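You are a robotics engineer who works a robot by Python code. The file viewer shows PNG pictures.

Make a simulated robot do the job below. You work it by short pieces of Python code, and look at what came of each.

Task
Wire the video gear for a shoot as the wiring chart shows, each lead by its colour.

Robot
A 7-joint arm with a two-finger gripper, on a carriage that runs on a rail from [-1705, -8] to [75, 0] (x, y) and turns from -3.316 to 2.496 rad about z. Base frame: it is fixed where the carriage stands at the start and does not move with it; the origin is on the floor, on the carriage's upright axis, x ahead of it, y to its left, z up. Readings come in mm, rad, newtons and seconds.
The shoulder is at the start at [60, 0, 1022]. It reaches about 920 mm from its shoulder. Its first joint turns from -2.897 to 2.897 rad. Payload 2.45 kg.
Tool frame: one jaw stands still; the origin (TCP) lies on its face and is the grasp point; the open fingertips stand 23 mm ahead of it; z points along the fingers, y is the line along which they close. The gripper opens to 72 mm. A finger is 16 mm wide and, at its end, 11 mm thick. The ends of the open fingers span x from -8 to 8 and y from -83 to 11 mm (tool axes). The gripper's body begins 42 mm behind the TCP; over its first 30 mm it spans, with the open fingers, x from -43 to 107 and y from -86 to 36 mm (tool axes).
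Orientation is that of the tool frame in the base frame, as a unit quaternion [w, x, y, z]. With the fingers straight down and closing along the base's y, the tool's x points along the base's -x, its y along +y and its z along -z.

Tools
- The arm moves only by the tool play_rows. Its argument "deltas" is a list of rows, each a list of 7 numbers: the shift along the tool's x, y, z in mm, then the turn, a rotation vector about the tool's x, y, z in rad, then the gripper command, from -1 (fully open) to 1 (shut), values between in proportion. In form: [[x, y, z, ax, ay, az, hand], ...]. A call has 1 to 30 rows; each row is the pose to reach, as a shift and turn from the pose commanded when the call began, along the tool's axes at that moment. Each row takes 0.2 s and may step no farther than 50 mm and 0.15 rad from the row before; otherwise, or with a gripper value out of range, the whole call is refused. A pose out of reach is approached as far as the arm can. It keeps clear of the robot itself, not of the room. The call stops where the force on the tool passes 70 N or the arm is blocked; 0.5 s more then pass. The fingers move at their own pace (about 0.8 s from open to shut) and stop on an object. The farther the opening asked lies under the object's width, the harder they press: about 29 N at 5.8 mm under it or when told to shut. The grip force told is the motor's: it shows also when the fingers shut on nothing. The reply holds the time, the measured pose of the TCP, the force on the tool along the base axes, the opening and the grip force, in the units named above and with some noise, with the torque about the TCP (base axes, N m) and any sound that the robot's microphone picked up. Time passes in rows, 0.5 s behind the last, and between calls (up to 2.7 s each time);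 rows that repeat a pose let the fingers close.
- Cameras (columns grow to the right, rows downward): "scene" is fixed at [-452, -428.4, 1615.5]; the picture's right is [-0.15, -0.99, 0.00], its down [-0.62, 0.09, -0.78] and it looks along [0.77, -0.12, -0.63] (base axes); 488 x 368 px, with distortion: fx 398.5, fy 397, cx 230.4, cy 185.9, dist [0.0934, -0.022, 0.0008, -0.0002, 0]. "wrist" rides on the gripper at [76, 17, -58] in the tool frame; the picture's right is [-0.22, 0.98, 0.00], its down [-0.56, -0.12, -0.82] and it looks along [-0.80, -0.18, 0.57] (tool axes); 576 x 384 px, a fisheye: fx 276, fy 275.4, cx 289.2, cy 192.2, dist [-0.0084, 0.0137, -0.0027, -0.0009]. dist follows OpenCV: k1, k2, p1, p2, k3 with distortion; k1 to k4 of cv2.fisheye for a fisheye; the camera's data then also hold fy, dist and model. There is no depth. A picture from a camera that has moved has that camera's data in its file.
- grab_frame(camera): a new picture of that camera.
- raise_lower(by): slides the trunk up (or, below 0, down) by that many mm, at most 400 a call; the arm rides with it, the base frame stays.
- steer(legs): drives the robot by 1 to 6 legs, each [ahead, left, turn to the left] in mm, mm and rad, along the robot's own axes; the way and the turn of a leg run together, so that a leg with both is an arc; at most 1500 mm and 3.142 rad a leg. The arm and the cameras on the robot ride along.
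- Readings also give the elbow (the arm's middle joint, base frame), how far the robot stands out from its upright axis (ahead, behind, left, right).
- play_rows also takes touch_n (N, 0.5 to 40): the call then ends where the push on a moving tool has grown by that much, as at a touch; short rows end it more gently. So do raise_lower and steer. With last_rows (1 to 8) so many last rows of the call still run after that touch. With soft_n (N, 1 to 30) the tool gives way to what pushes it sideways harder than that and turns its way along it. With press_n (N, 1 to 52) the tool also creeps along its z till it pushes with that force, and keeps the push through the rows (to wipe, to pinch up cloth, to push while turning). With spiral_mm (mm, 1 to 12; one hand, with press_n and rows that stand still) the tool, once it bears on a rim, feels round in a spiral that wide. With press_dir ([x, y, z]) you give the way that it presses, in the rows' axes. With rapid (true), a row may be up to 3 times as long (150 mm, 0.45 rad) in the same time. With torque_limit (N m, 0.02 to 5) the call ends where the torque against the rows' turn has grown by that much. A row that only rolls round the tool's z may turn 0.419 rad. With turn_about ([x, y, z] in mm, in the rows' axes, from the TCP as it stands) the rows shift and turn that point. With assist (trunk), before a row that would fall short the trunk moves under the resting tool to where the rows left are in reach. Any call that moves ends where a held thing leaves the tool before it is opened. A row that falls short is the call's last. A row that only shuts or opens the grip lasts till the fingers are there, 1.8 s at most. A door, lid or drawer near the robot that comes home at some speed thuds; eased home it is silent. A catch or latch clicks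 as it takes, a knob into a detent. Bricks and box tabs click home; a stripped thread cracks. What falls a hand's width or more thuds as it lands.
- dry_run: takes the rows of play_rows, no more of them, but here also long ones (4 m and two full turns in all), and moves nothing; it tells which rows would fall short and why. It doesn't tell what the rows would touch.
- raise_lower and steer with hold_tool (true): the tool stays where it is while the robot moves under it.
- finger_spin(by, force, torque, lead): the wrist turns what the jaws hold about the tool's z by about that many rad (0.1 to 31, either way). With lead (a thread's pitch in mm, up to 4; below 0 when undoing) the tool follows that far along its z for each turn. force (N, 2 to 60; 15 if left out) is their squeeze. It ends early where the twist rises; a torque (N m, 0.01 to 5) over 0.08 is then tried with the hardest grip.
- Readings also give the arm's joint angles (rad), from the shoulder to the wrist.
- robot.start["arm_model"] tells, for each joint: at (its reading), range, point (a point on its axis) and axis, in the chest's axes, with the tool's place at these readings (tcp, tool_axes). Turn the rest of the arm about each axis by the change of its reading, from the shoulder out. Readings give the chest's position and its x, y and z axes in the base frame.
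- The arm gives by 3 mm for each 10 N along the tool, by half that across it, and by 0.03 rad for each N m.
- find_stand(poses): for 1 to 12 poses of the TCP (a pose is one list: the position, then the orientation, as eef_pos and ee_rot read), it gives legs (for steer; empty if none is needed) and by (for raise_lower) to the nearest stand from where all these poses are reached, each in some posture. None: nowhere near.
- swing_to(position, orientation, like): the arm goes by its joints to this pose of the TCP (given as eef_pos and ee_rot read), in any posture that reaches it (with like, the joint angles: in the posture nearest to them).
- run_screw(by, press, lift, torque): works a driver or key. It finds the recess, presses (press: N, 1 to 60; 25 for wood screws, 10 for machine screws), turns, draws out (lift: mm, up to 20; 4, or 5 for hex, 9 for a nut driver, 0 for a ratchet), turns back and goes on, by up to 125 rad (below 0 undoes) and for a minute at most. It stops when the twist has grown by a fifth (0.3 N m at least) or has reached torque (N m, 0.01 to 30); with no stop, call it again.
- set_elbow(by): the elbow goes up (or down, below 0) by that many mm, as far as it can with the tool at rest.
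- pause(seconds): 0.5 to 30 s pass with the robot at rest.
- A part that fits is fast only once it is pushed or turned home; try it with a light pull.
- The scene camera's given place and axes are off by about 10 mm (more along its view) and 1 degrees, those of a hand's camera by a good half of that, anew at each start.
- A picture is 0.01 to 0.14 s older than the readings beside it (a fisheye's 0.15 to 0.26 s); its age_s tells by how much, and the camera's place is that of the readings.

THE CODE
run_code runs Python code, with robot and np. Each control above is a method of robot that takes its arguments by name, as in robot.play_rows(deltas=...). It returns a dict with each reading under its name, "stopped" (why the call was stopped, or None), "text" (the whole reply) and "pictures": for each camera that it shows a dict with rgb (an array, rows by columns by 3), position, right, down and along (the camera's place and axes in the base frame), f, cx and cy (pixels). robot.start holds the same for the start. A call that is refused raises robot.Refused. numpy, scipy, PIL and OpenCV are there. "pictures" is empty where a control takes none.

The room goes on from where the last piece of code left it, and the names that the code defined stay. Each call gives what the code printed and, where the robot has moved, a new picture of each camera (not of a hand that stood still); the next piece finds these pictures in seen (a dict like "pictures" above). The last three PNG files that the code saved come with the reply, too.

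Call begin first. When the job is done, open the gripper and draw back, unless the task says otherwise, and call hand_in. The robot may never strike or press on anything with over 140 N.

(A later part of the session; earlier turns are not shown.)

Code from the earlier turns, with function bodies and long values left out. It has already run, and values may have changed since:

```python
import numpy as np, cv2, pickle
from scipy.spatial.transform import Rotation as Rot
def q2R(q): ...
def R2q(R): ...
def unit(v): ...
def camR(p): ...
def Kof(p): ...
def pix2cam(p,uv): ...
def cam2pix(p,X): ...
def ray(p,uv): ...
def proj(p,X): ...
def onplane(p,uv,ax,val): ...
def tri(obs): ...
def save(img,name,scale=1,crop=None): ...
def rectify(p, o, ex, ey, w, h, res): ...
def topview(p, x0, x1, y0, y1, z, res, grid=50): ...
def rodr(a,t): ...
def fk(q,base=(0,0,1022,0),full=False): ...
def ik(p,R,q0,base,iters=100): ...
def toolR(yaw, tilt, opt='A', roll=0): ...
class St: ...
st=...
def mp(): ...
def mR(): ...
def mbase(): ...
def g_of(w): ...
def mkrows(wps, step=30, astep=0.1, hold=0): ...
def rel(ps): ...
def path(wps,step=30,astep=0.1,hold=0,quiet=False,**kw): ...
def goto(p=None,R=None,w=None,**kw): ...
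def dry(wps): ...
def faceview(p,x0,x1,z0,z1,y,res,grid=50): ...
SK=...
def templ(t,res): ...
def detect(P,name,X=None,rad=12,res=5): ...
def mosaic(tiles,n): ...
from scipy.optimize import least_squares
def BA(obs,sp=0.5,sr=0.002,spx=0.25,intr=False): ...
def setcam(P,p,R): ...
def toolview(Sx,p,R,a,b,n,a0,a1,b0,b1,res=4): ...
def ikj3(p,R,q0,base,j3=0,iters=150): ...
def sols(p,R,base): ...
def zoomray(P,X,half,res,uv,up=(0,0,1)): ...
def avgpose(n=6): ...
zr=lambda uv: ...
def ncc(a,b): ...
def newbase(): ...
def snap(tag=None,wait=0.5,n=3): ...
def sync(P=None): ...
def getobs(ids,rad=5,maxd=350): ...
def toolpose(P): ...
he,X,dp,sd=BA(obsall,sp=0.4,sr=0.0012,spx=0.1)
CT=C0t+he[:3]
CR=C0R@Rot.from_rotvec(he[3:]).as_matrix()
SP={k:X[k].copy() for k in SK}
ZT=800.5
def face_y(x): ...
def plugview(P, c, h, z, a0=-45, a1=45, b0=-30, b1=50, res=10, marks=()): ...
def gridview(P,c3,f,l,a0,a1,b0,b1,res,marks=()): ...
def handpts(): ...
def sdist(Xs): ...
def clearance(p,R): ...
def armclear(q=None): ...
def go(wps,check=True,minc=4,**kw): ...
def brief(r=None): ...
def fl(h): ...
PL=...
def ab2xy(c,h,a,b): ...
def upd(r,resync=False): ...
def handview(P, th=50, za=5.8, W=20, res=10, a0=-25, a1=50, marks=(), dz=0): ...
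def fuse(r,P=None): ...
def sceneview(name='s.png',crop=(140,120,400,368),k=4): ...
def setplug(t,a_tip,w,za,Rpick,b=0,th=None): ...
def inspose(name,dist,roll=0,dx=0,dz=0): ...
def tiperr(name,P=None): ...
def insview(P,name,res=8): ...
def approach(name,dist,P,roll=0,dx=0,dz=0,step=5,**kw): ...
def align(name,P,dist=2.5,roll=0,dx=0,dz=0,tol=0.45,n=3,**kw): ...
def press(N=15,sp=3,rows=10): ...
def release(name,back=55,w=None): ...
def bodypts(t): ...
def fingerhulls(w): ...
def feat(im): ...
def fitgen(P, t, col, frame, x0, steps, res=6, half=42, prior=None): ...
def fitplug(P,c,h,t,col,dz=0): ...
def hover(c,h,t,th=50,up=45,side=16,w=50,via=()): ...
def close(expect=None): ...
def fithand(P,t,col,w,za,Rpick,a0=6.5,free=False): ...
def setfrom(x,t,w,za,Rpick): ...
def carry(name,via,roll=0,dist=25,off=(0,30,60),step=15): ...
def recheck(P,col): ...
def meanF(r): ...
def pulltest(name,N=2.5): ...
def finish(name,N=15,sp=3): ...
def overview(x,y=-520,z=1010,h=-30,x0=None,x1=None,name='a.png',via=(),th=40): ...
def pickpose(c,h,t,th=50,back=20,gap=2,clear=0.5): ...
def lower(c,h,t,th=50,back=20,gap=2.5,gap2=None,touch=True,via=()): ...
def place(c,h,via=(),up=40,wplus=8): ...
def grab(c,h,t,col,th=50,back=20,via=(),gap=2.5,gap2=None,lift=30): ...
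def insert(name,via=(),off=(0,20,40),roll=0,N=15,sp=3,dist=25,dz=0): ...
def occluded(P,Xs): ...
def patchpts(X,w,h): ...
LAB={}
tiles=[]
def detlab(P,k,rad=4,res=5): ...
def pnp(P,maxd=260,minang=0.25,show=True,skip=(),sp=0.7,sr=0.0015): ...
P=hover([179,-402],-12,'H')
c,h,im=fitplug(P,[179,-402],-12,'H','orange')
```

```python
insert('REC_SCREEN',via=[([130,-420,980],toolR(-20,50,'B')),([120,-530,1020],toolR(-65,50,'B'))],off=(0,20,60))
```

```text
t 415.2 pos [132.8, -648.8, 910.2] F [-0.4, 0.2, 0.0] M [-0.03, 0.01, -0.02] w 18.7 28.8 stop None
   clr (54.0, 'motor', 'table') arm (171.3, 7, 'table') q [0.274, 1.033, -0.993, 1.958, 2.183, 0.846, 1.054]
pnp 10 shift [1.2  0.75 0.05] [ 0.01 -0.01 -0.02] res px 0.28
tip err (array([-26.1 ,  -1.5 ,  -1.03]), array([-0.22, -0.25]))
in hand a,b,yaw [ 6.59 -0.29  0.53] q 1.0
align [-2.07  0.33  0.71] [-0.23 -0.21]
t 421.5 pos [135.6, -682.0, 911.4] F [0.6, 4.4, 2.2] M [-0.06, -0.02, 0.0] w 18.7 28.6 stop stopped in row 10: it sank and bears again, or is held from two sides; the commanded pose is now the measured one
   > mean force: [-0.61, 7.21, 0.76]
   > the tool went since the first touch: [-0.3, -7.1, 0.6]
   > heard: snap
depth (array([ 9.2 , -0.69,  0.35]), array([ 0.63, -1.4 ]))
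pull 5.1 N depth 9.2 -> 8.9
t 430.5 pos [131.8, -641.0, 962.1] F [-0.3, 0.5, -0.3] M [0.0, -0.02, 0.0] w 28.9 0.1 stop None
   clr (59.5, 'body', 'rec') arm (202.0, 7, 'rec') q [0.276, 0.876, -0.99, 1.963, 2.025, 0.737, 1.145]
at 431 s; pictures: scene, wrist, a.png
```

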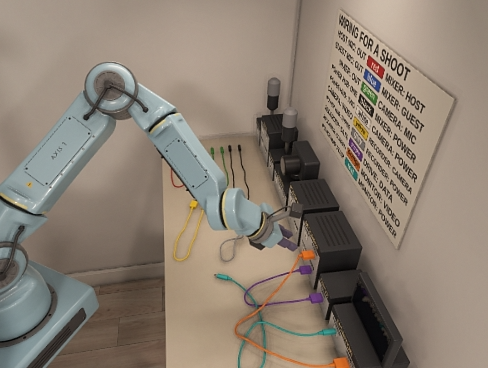

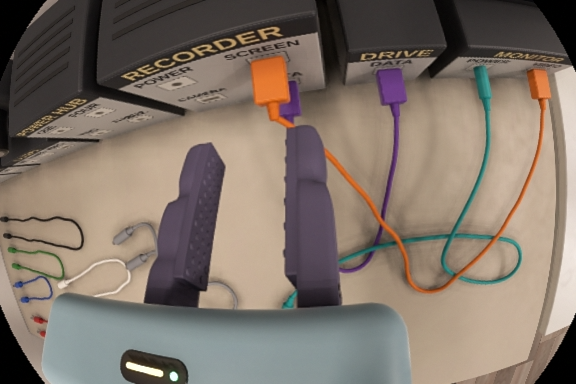

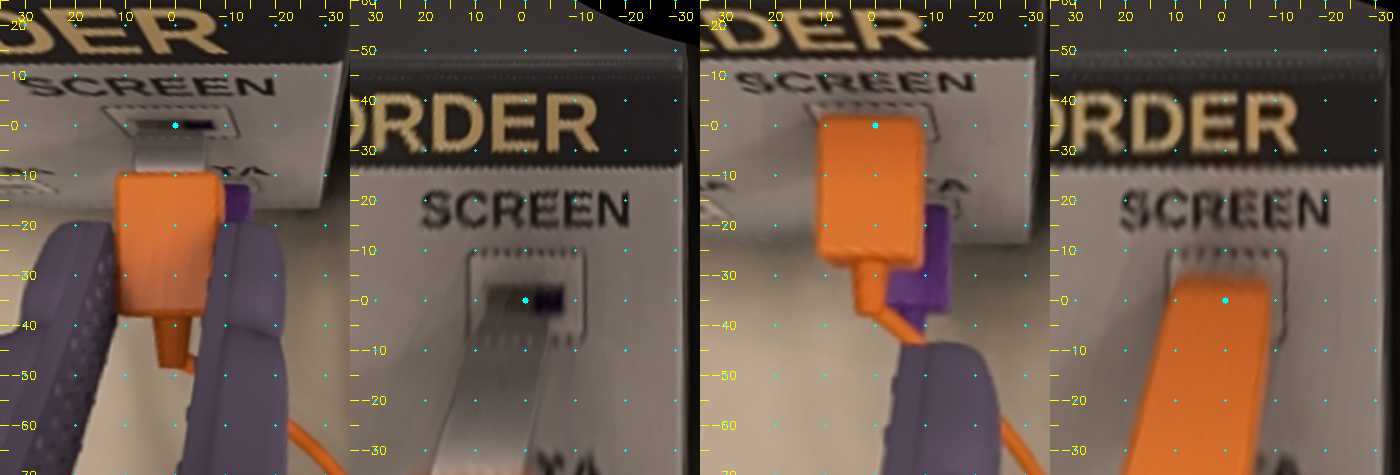

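```python
P=hover([458,-473],-17,'H',via=[([200,-560,1000],toolR(-60,50,'B')),([400,-500,950],toolR(-20,50,'B'))],w=66)
c,h,im=fitplug(P,[458,-473],-17,'H','yellow'); c2,h2,im2=fitplug(P,[470,-440],-17,'H','yellow'); save(np.hstack([im,im2]),'b.png')
print('gap',(c2-c)@fl(h)[1][:2]-19.2)
grab(c,h,'H','yellow',gap=2.8,gap2=2.8);
```

```text
t 435.9 pos [430.7, -494.7, 864.5] F [0.5, -0.1, -0.3] M [-0.01, 0.02, 0.02] w 65.4 0.0 stop None
   clr (61.8, 'motor', 'table') arm (127.3, 7, 'table') q [0.134, 0.915, -0.59, 2.023, 1.686, 1.272, 0.243]
fit yellow [ 460.36 -476.    -19.36] q 1.0
fit yellow [ 472.5  -442.49  -19.48] q 0.99
gap 16.440111984515102
touch True corner z 799.92 err a,b,z [-0.21  0.   -0.58] F [0.0, -0.4, 0.6] w 24.2 (83.4, 7, 'table')
closed w 18.7 28.9 F [0.6, 0.0, 0.4]
in hand a,b,yaw [ 6.47 -0.35 -0.53] q 1.0
plug tilt 49.97091847444396 tip [15.25 -8.89 41.51]
at 446 s; pictures: scene, wrist, b.png, h.png
```

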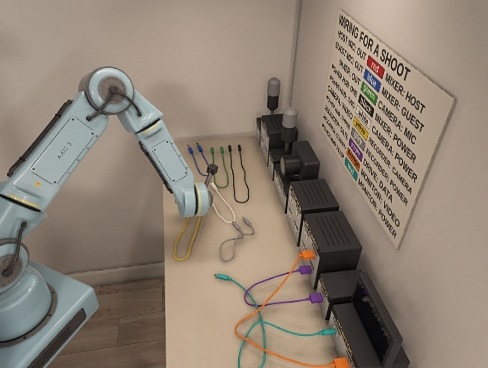

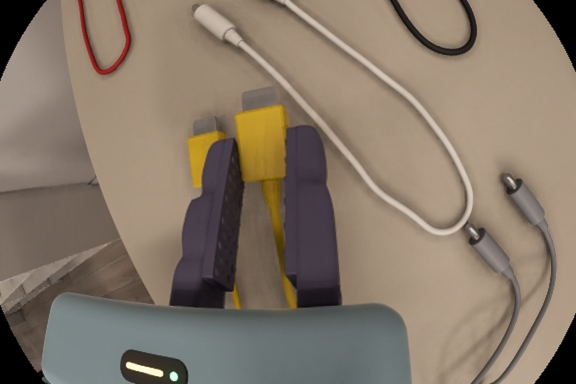

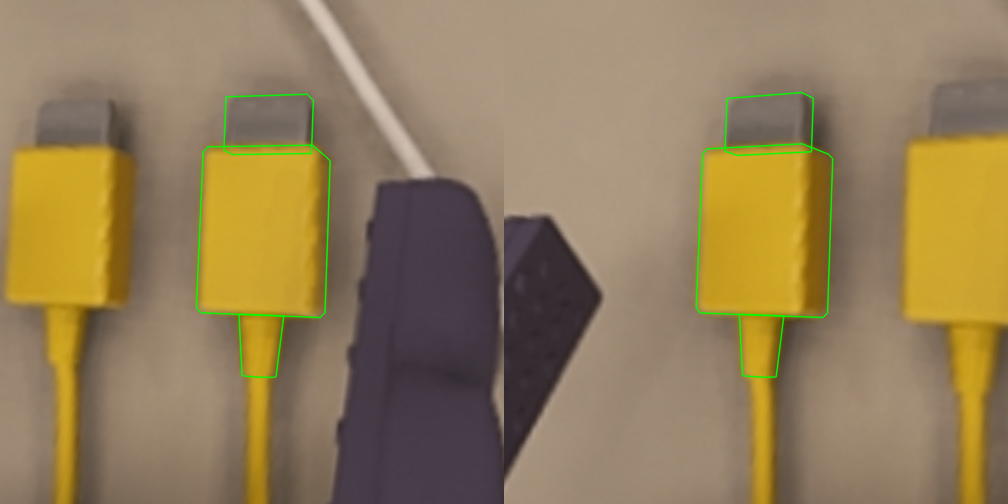

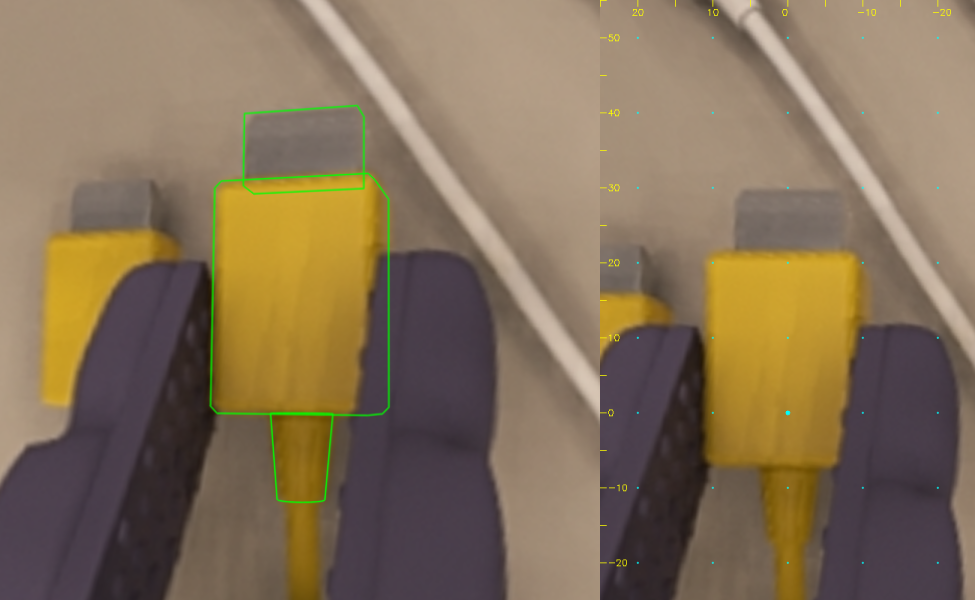

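```python
insert('REC_CAMERA',via=[([420,-500,950],toolR(-20,50,'B')),([300,-540,1000],toolR(-40,50,'B')),([220,-590,960],toolR(-80,50,'B'))],off=(5,30,40))
Pa=overview(380,-520,1020,-20,100,620,via=[([230,-580,990],toolR(-80,50,'B'))],th=30,name='b.png')
```

```text
t 453.6 pos [202.3, -647.8, 856.5] F [-0.1, 0.0, 0.8] M [0.0, 0.0, 0.02] w 18.7 29.1 stop None
   clr (39.4, 'camera', 'rec') arm (118.2, 7, 'table') q [0.183, 1.124, -0.908, 1.927, 2.417, 0.759, 1.016]
pnp 6 shift [ 0.06  0.16 -0.12] [ 0.04  0.03 -0.  ] res px 0.09
tip err (array([-25.21,   0.82,   1.88]), array([0.02, 0.24]))
in hand a,b,yaw [ 6.46 -0.48 -0.5 ] q 1.0
align [-2.57 -0.54 -0.45] [ 0.01 -0.27]
t 459.8 pos [199.4, -681.6, 855.7] F [0.6, 4.9, 2.2] M [-0.06, -0.04, -0.03] w 18.7 28.6 stop stopped in row 10: it sank and bears again, or is held from two sides; the commanded pose is now the measured one
   > mean force: [0.05, 6.8, 0.97]
   > the tool went since the first touch: [-0.3, -7.0, 0.6]
   > heard: snap
depth (array([ 9.28, -1.26,  0.12]), array([ 0.61, -1.06]))
pull 2.9 N depth 9.3 -> 9.1
t 467.8 pos [196.0, -642.3, 905.5] F [0.2, 0.1, 0.8] M [0.0, 0.01, -0.02] w 28.8 0.1 stop None
   clr (15.5, 'camera', 'rec') arm (172.9, 7, 'table') q [0.209, 0.965, -0.887, 1.95, 2.279, 0.668, 1.063]
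t 472.0 pos [379.7, -518.9, 1017.8] F [0.0, -0.1, 0.0] M [-0.01, -0.02, 0.05] w 71.4 0.1 stop None
   clr (80.7, 'camera', 'rec') arm (274.8, 7, 'hub') q [0.113, 0.574, -0.688, 1.841, 0.881, 0.984, 1.157]
at 472 s; pictures: scene, wrist, a.png, b.png
```

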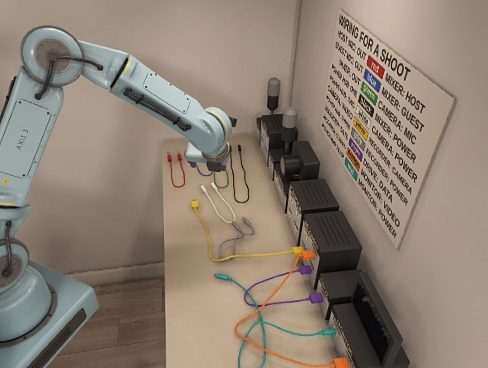

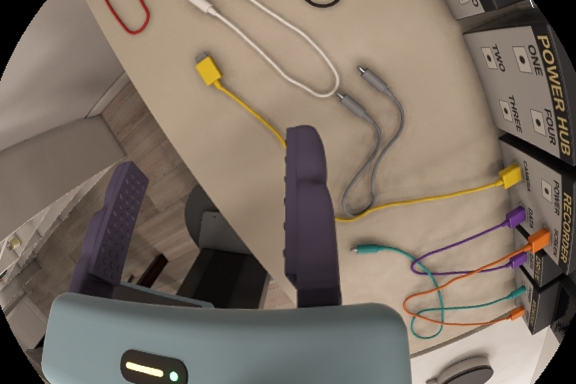

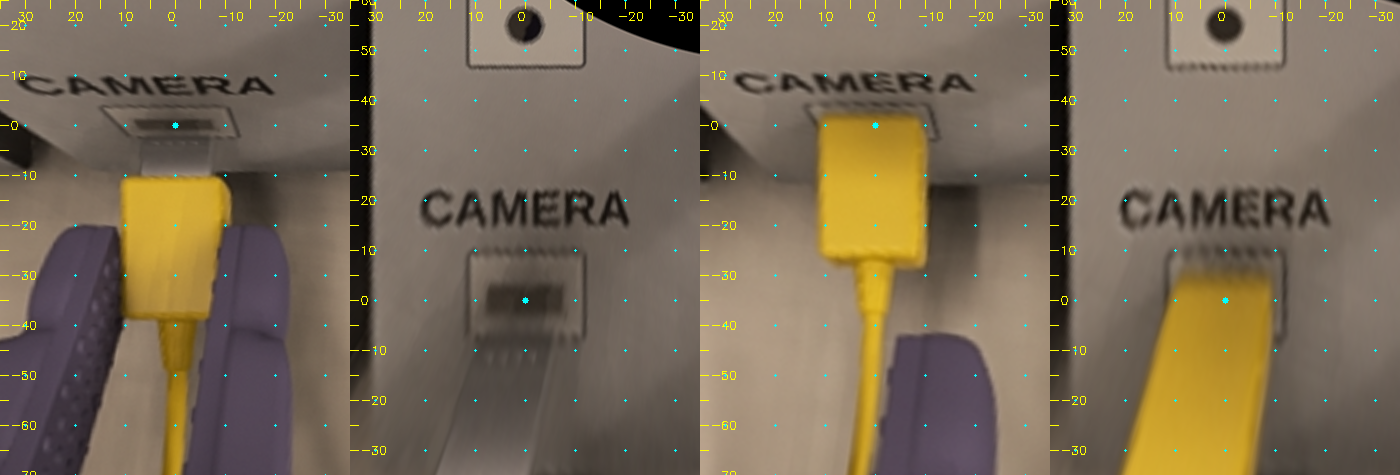

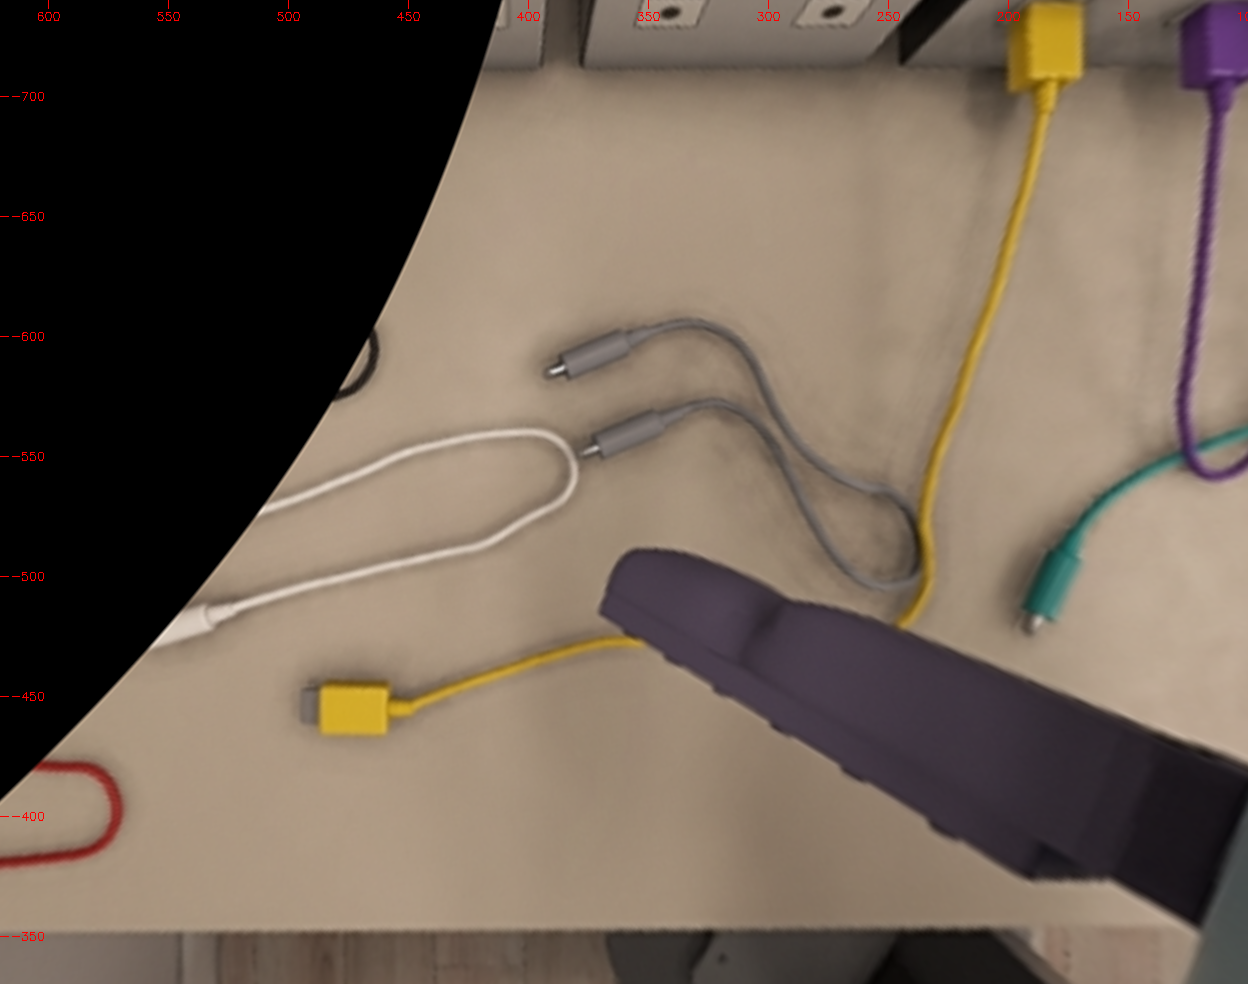

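```python
P=hover([357,-560],20,'D',w=66,up=55,side=10)
c,h,im=fitplug(P,[357,-560],20,'D','grey'); save(im,'b.png')
```

```text
t 474.5 pos [346.0, -583.0, 878.2] F [0.8, 0.7, -0.4] M [-0.02, 0.02, 0.01] w 65.6 0.1 stop None
   clr (43.8, 'wrist', 'rec') arm (47.5, 7, 'rec') q [0.688, 1.018, -0.222, 1.421, 0.665, 1.538, 0.248]
fit grey [ 358.36 -558.91   23.2 ] q 0.97
at 475 s; pictures: scene, wrist, b.png
```

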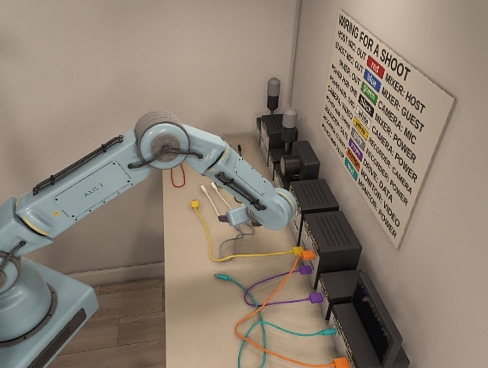

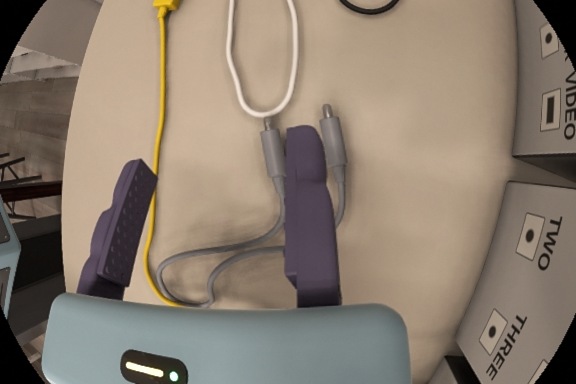

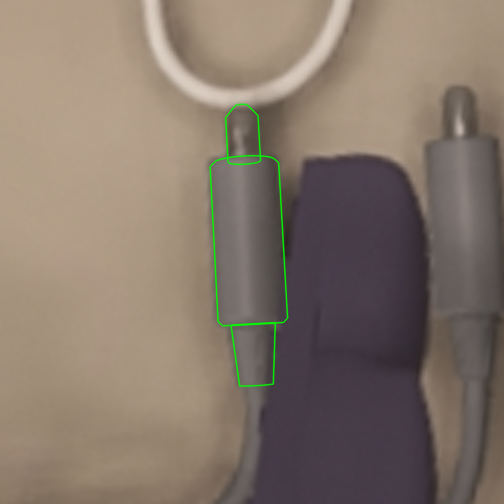

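```python
def overlay(P,c,h,t,dz=0,half=36,res=8):
    f,l=fl(h); A=np.stack([f,l,[0,0,1.]],1); c0=np.array([c[0],c[1],ZT+PL[t]['H']/2+dz])
    d=unit(c0-P['position']); ex=unit(np.cross(d,[0,0,1.])); ey=np.cross(d,ex); o=c0-half*ex-half*ey
    im=rectify(P,o,ex,ey,2*half,2*half,res).copy(); D0=(c0-P['position'])@d
    for q in bodypts(t):
        v=c0+q@A.T-P['position']; Q=P['position']+v*(D0/(v@d))[:,None]-o
        cv2.polylines(im,[cv2.convexHull(((np.stack([Q@ex,Q@ey],1)*res-.5)*16).round().astype(np.int32))],True,(0,255,0),1,cv2.LINE_AA,4)
    return im
c2,h2,im2=fitplug(P,[372,-592],22,'D','grey')
save(np.hstack([overlay(st.pics[1],c,h,'D'),overlay(st.pics[1],c2,h2,'D')]),'b.png')
```

```text
fit grey [ 371.73 -591.28   23.58] q 0.96
at 475 s; pictures: b.png
```

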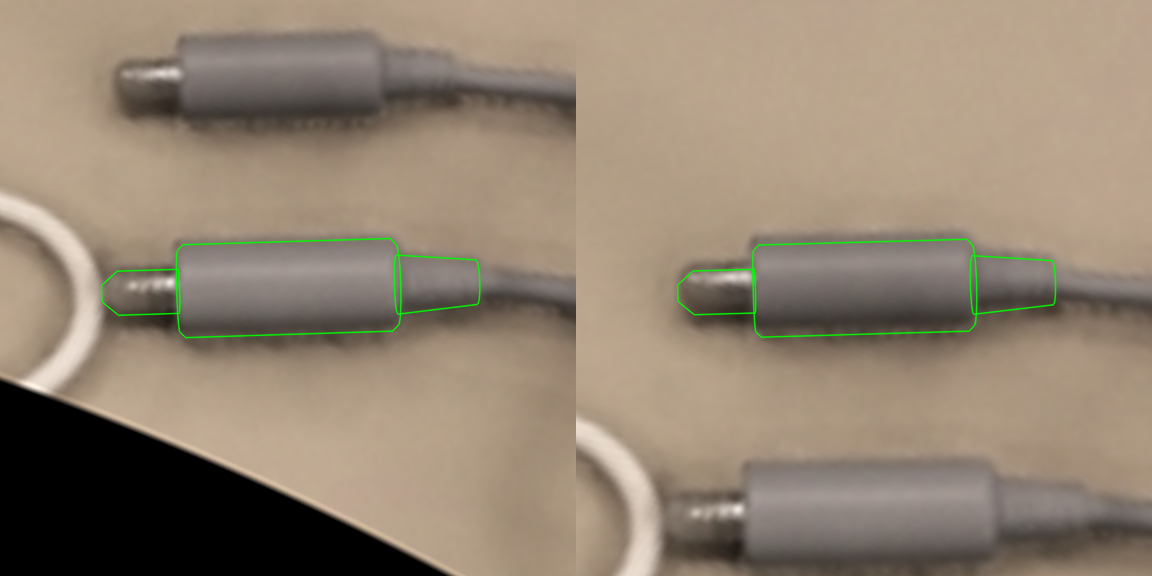

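```python
grab(c,h,'D','grey',gap=3,gap2=4)
insert('HUB_THREE',via=[([350,-560,910],toolR(0,50,'B')),([300,-590,930],toolR(-60,50,'B'))],off=(0,20,40))
Pa=overview(400,-520,1000,-20,130,600,via=[([300,-580,980],toolR(-80,50,'B'))],th=30,name='b.png')
```

```text
touch True corner z 799.99 err a,b,z [ 0.09 -0.04 -0.5 ] F [-0.4, 0.0, -0.2] w 18.5 (36.8, 7, 'rec')
closed w 10.5 28.5 F [-0.9, 0.1, 0.3]
in hand a,b,yaw [ 7.22 -0.81  0.09] q 0.96
plug tilt 49.891499674278684 tip [16.   -4.46 42.49]
t 490.7 pos [282.9, -644.5, 854.1] F [0.5, 0.2, 0.4] M [-0.02, -0.01, 0.02] w 10.5 29.2 stop None
   clr (40.2, 'camera', 'hub') arm (118.8, 7, 'table') q [0.075, 1.1, -0.841, 1.857, 2.546, 0.541, 1.079]
pnp 7 shift [ 0.58  0.11 -0.06] [ 0.    0.01 -0.04] res px 0.11
tip err (array([-26.4 ,   0.85,   0.82]), array([ 0.03, -0.24]))
in hand a,b,yaw [ 7.36 -0.71  0.4 ] q 0.98
align [-1.06 -0.1  -1.23] [ 0.05 -0.24]
align [-4.07  0.15 -0.16] [0.   0.17]
t 498.6 pos [283.3, -681.2, 855.6] F [-0.4, 2.5, 2.6] M [0.0, -0.02, 0.05] w 10.5 28.9 stop stopped in row 10: it sank and bears again, or is held from two sides; the commanded pose is now the measured one
   > mean force: [-0.24, 6.45, 0.47]
   > the tool went since the first touch: [0.1, -7.1, 0.7]
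   > heard: snap
depth (array([10.37, -1.31,  0.51]), array([ 0.05, -1.19]))
pull 2.6 N depth 10.4 -> 10.3
t 506.6 pos [278.7, -639.9, 907.6] F [-0.2, 0.1, -0.2] M [-0.01, -0.01, -0.02] w 20.7 0.1 stop None
   clr (16.0, 'camera', 'hub') arm (173.3, 7, 'table') q [0.089, 0.953, -0.822, 1.881, 2.456, 0.431, 1.105]
t 510.8 pos [399.5, -519.7, 998.5] F [0.8, 0.3, -0.1] M [0.05, -0.01, -0.01] w 72.2 0.0 stop None
   clr (82.6, 'camera', 'hub') arm (259.2, 7, 'hub') q [0.199, 0.585, -0.522, 1.82, 0.874, 0.881, 1.234]
at 511 s; pictures: scene, wrist, h.png, a.png, b.png
```

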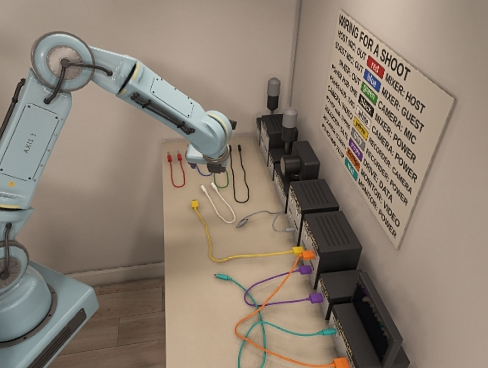

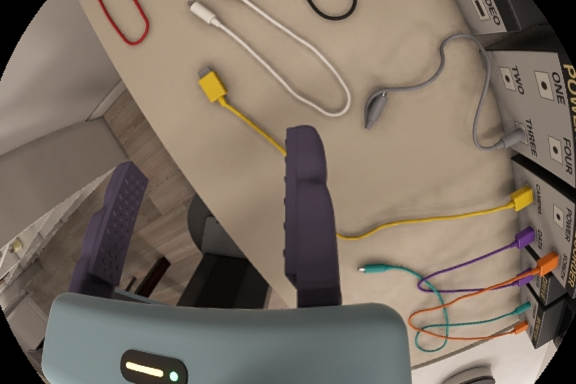

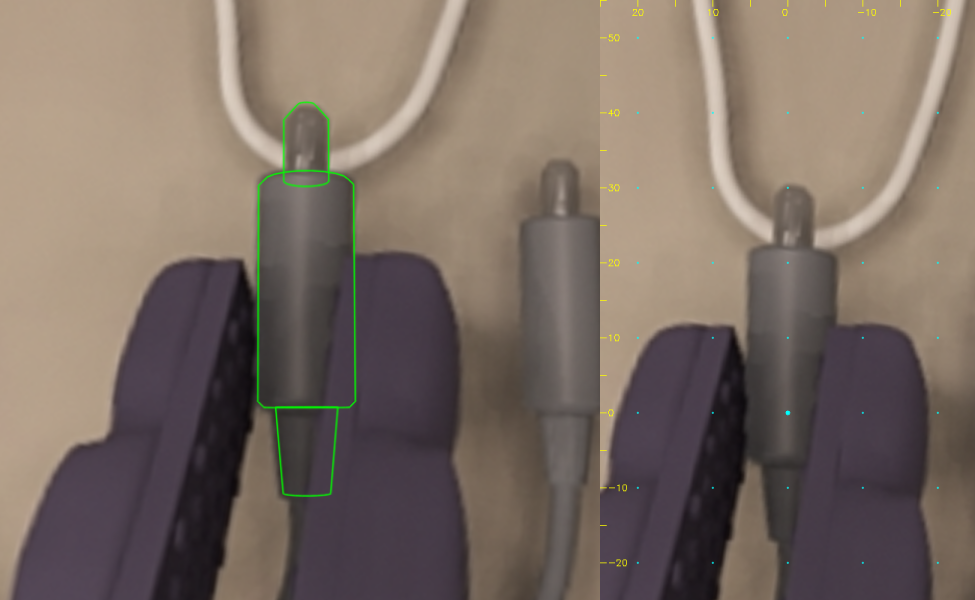

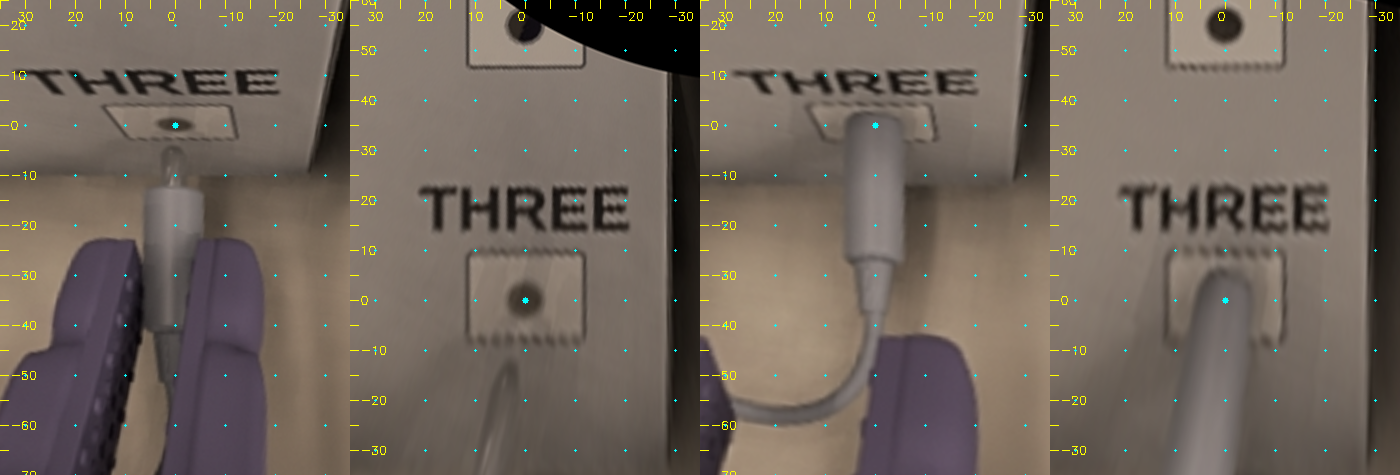

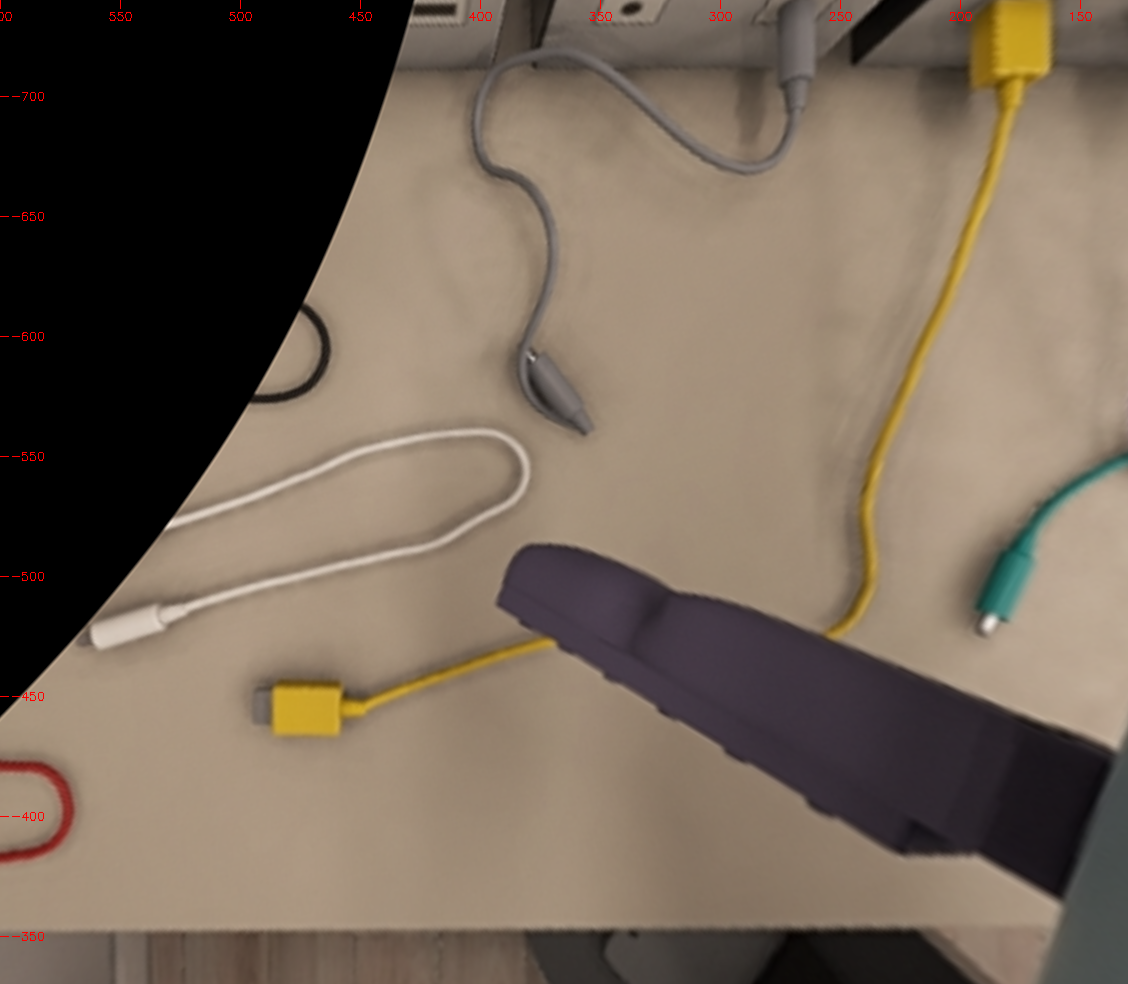

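```python
P=hover([368,-578],-53,'D',w=66,up=60,side=22)
c,h,im=fitplug(P,[368,-578],-53,'D','grey'); save(np.hstack([im,cv2.resize(plugview(P,c,h,ZT+5.8,-42,42,-42,42,6),(504,504))]),'b.png')
sceneview(crop=(200,170,320,290),k=6)
```

```text
t 513.3 pos [334.2, -581.6, 881.0] F [0.1, 0.1, -0.1] M [-0.01, 0.02, 0.01] w 66.2 0.1 stop None
   clr (76.8, 'motor', 'table') arm (145.1, 7, 'table') q [0.312, 0.841, -0.499, 2.028, 2.175, 0.89, 0.428]
fit grey [ 370.15 -579.08  -48.43] q 0.98
at 514 s; pictures: scene, wrist, b.png, s.png
```

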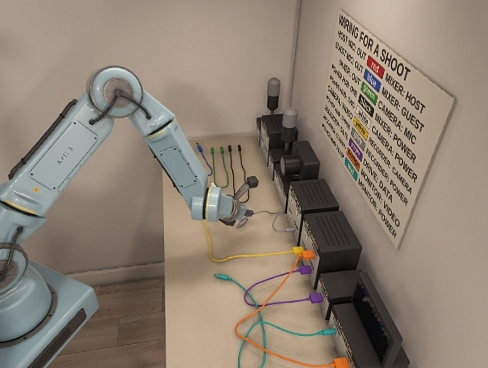

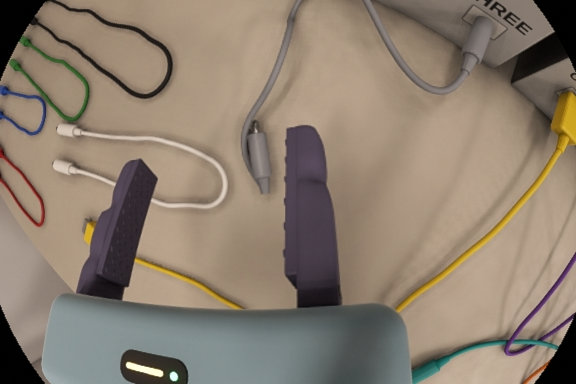

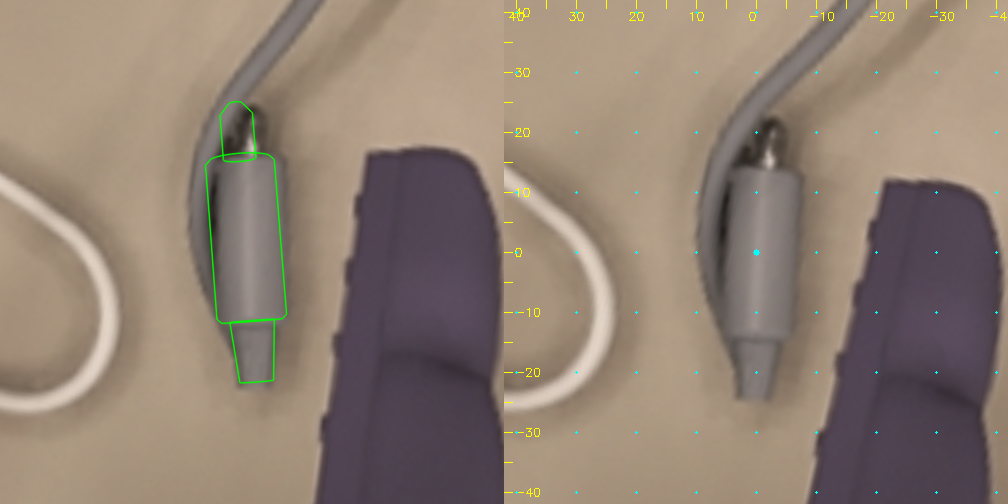

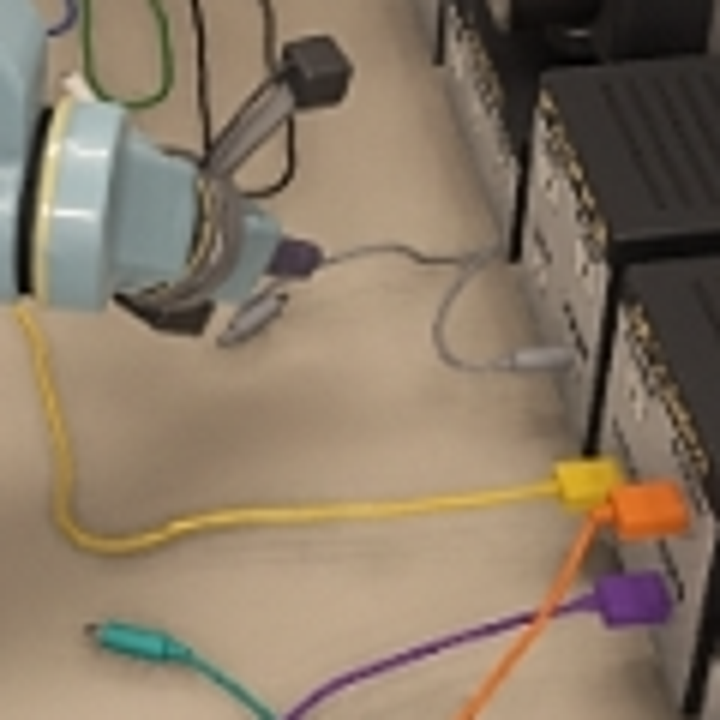

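```python
c=ab2xy(c,h,0,-1.2); h=-52
lower(c,h,'D',th=0,back=24,gap=3,gap2=9,touch=False); close()
go([(st.p+[0,0,12],st.R)],step=4,quiet=True)
place([345,-570],-150,up=12)
P=hover([345,-570],-130,'D',w=66,up=60,side=18)
save(topview(P,260,440,-680,-500,ZT+6,4,25),'b.png')
```

```text
touch True corner z 803.16 err a,b,z [0.64 0.69 2.67] F [-0.9, -0.5, -0.1] w 23.8 (96.0, 7, 'hub')
closed w 12.0 28.8 F [-1.2, -0.2, 0.1]
placed, dz -1.1380545266802073
t 539.4 pos [342.1, -559.6, 870.2] F [0.2, -0.1, 0.1] M [0.0, 0.0, -0.01] w 19.9 0.7 stop None
   clr (65.4, 'body', 'hub') arm (155.4, 7, 'hub') q [-0.094, 1.607, -1.766, 1.562, 0.822, 2.211, 2.922]
t 541.9 pos [337.8, -539.9, 883.8] F [0.1, -0.4, -0.3] M [-0.02, -0.02, -0.01] w 65.7 0.0 stop None
   clr (69.5, 'body', 'hub') arm (88.2, 3, 'table') q [-0.344, 2.04, -2.108, 1.861, 1.159, 1.618, 3.002]
at 542 s; pictures: scene, wrist, b.png
```

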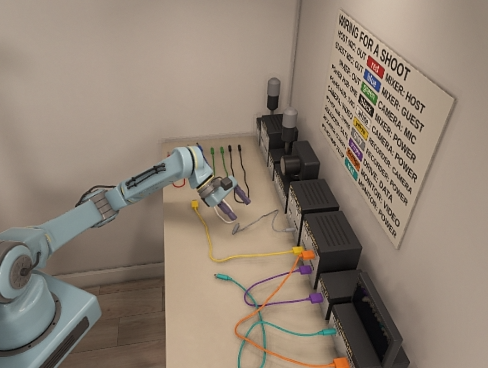

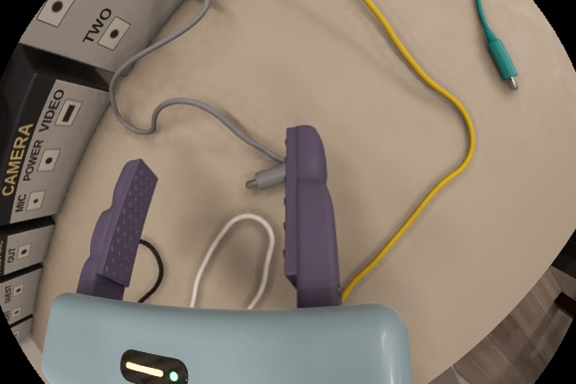

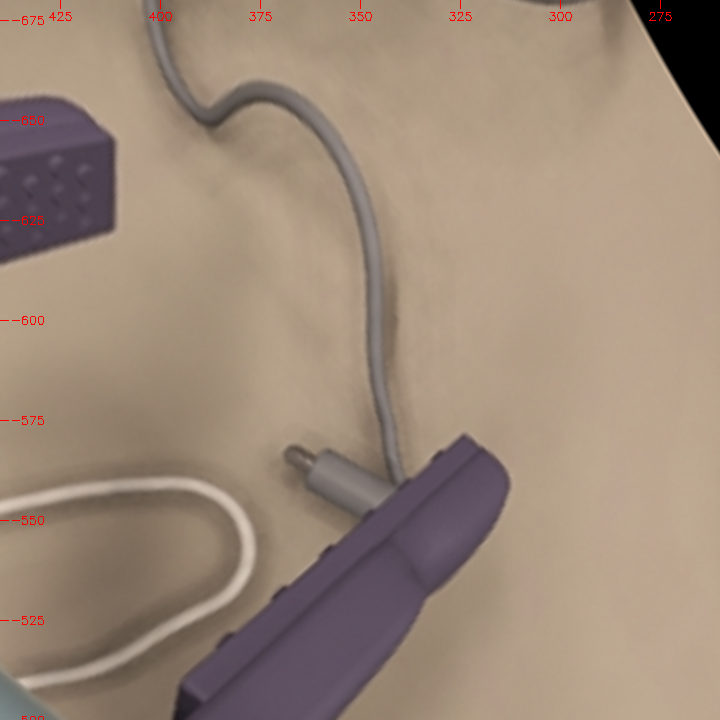

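```python
print(st.r['elbow'])
sync(); go([(st.p+[0,0,80],st.R)]); print(st.r['elbow'])
go([([340,-540,970],toolR(-80,40,'B'))]); print(st.r['elbow'])
r=upd(robot.set_elbow(by=300),True); print(r['elbow'],r['joint angles'])
P=hover([350,-557],-30,'D',w=66,up=60,side=30); print(st.r['elbow'])
c,h,im=fitplug(P,[350,-557],-30,'D','grey'); save(np.hstack([im,cv2.resize(plugview(P,c,h,ZT+5.8,-42,42,-42,42,6),(504,504))]),'b.png')
```

```text
[472.3, -160.0, 829.9]
t 543.4 pos [338.5, -538.8, 962.7] F [0.1, -0.3, 0.2] M [0.0, 0.02, 0.0] w 65.7 0.1 stop None
   clr (88.0, 'motor', 'table') arm (147.7, 2, 'table') q [-0.346, 1.843, -2.115, 1.833, 1.03, 1.569, 2.948]
[497.8, -165.2, 906.8]
t 545.6 pos [341.7, -539.7, 969.2] F [-0.1, -0.3, -0.2] M [0.0, 0.02, 0.02] w 65.7 0.0 stop None
   clr (142.2, 'body', 'lens') arm (224.4, 2, 'table') q [-0.354, 1.543, -1.852, 2.044, 1.475, 1.627, 1.744]
[506.0, -167.1, 1029.3]
[321.3, -178.8, 1325.6] [-0.087, 0.599, -0.78, 2.044, 1.789, 0.216, 1.646]
t 550.8 pos [314.0, -579.3, 882.0] F [0.2, 0.2, 0.8] M [0.01, 0.03, -0.01] w 65.7 0.1 stop None
   clr (76.8, 'motor', 'table') arm (166.2, 7, 'table') q [0.358, 0.876, -0.653, 1.932, 1.571, 1.276, 0.4]
[293.6, -316.8, 1246.0]
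fit grey [ 349.35 -556.84  -29.78] q 0.91
at 551 s; pictures: scene, wrist, b.png
```

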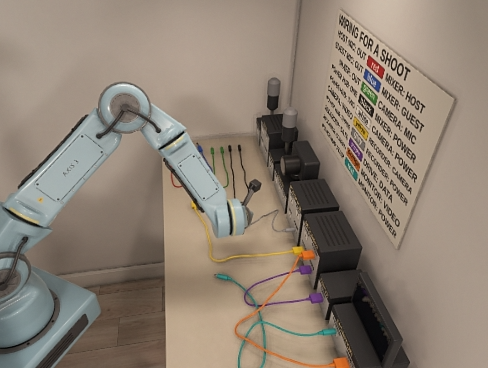

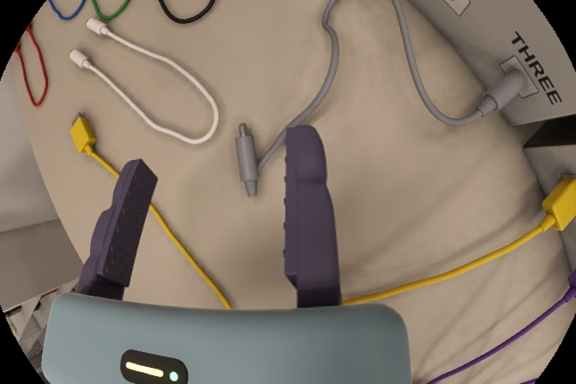

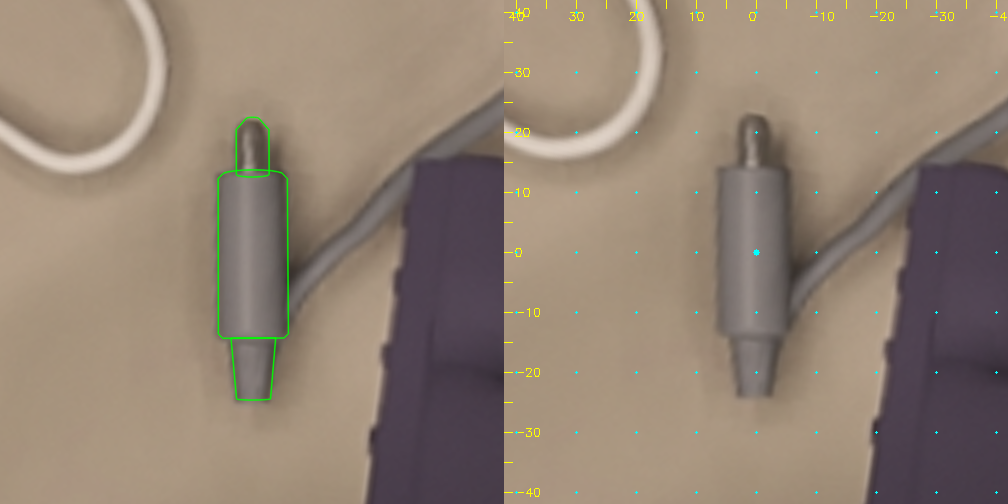

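```python
f,l=fl(h); R=toolR(h,20,'B'); c3=np.array([c[0],c[1],ZT])
p=c3+f*13-l*7.5+[0,0,3.8]-R@np.array([-8,0,23.])
sync(); go([(p+[0,0,25],R,72)],quiet=True); sync(); go([(p,R)],step=3,touch_n=2.5); 
go([(st.p+l*30-f*3,R)],step=3,touch_n=4,check=False); go([(st.p-l*3+[0,0,30],R)],step=8,quiet=True)
P=hover([343,-545],5,'D',w=66,up=60,side=25)
c,h,im=fitplug(P,[348,-542],5,'D','grey'); save(np.hstack([im,cv2.resize(plugview(P,c,h,ZT+5.8,-42,42,-42,42,6),(504,504))]),'b.png')
```

```text
t 555.2 pos [356.9, -570.6, 829.7] F [-0.5, 0.6, 0.8] M [0.01, 0.01, 0.02] w 71.3 0.0 stop None
   clr (54.8, 'motor', 'table') arm (141.6, 7, 'hub') q [0.112, 1.018, -0.813, 1.721, 1.152, 1.016, 1.112]
t 557.7 pos [369.7, -542.9, 828.4] F [-1.0, -0.3, 0.6] M [-0.01, 0.01, 0.0] w 71.3 0.1 stop None
   clr (54.8, 'motor', 'table') arm (166.9, 7, 'hub') q [0.052, 0.986, -0.81, 1.801, 1.201, 0.972, 1.096]
t 561.0 pos [328.1, -579.8, 881.5] F [-0.5, -0.5, -0.3] M [0.0, 0.02, 0.0] w 65.4 0.1 stop None
   clr (76.8, 'motor', 'table') arm (97.0, 7, 'rec') q [0.576, 0.922, -0.429, 1.621, 0.935, 1.501, 0.257]
fit grey [ 351.21 -541.87    5.11] q 0.9
at 561 s; pictures: scene, wrist, b.png
```

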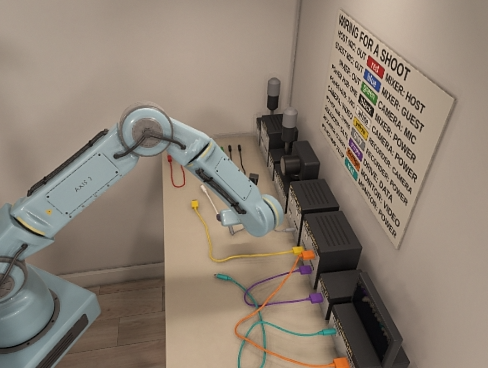

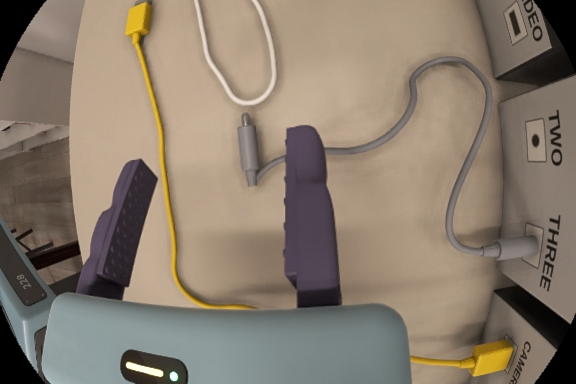

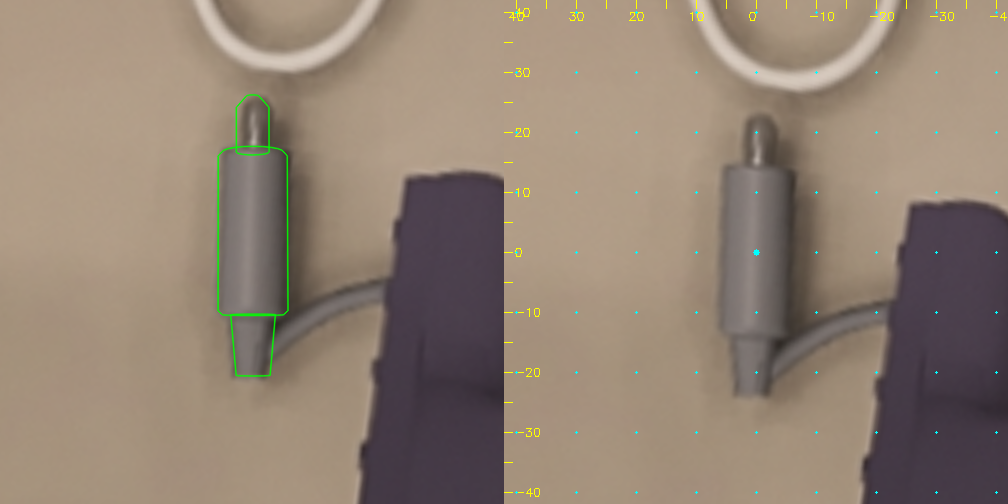

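```python
grab(c,h-1.5,'D','grey',back=17,gap=2.5,gap2=4);
```

```text
touch True corner z 799.53 err a,b,z [-0.42 -0.03 -0.97] F [-0.1, -0.2, 0.5] w 18.7 (106.1, 7, 'table')
closed w 9.8 29.0 F [0.6, 0.5, 0.0]
in hand a,b,yaw [ 3.45 -0.19  2.06] q 0.97
plug tilt 49.96368010966192 tip [13.55 -5.14 39.64]
at 572 s; pictures: scene, wrist, h.png
```

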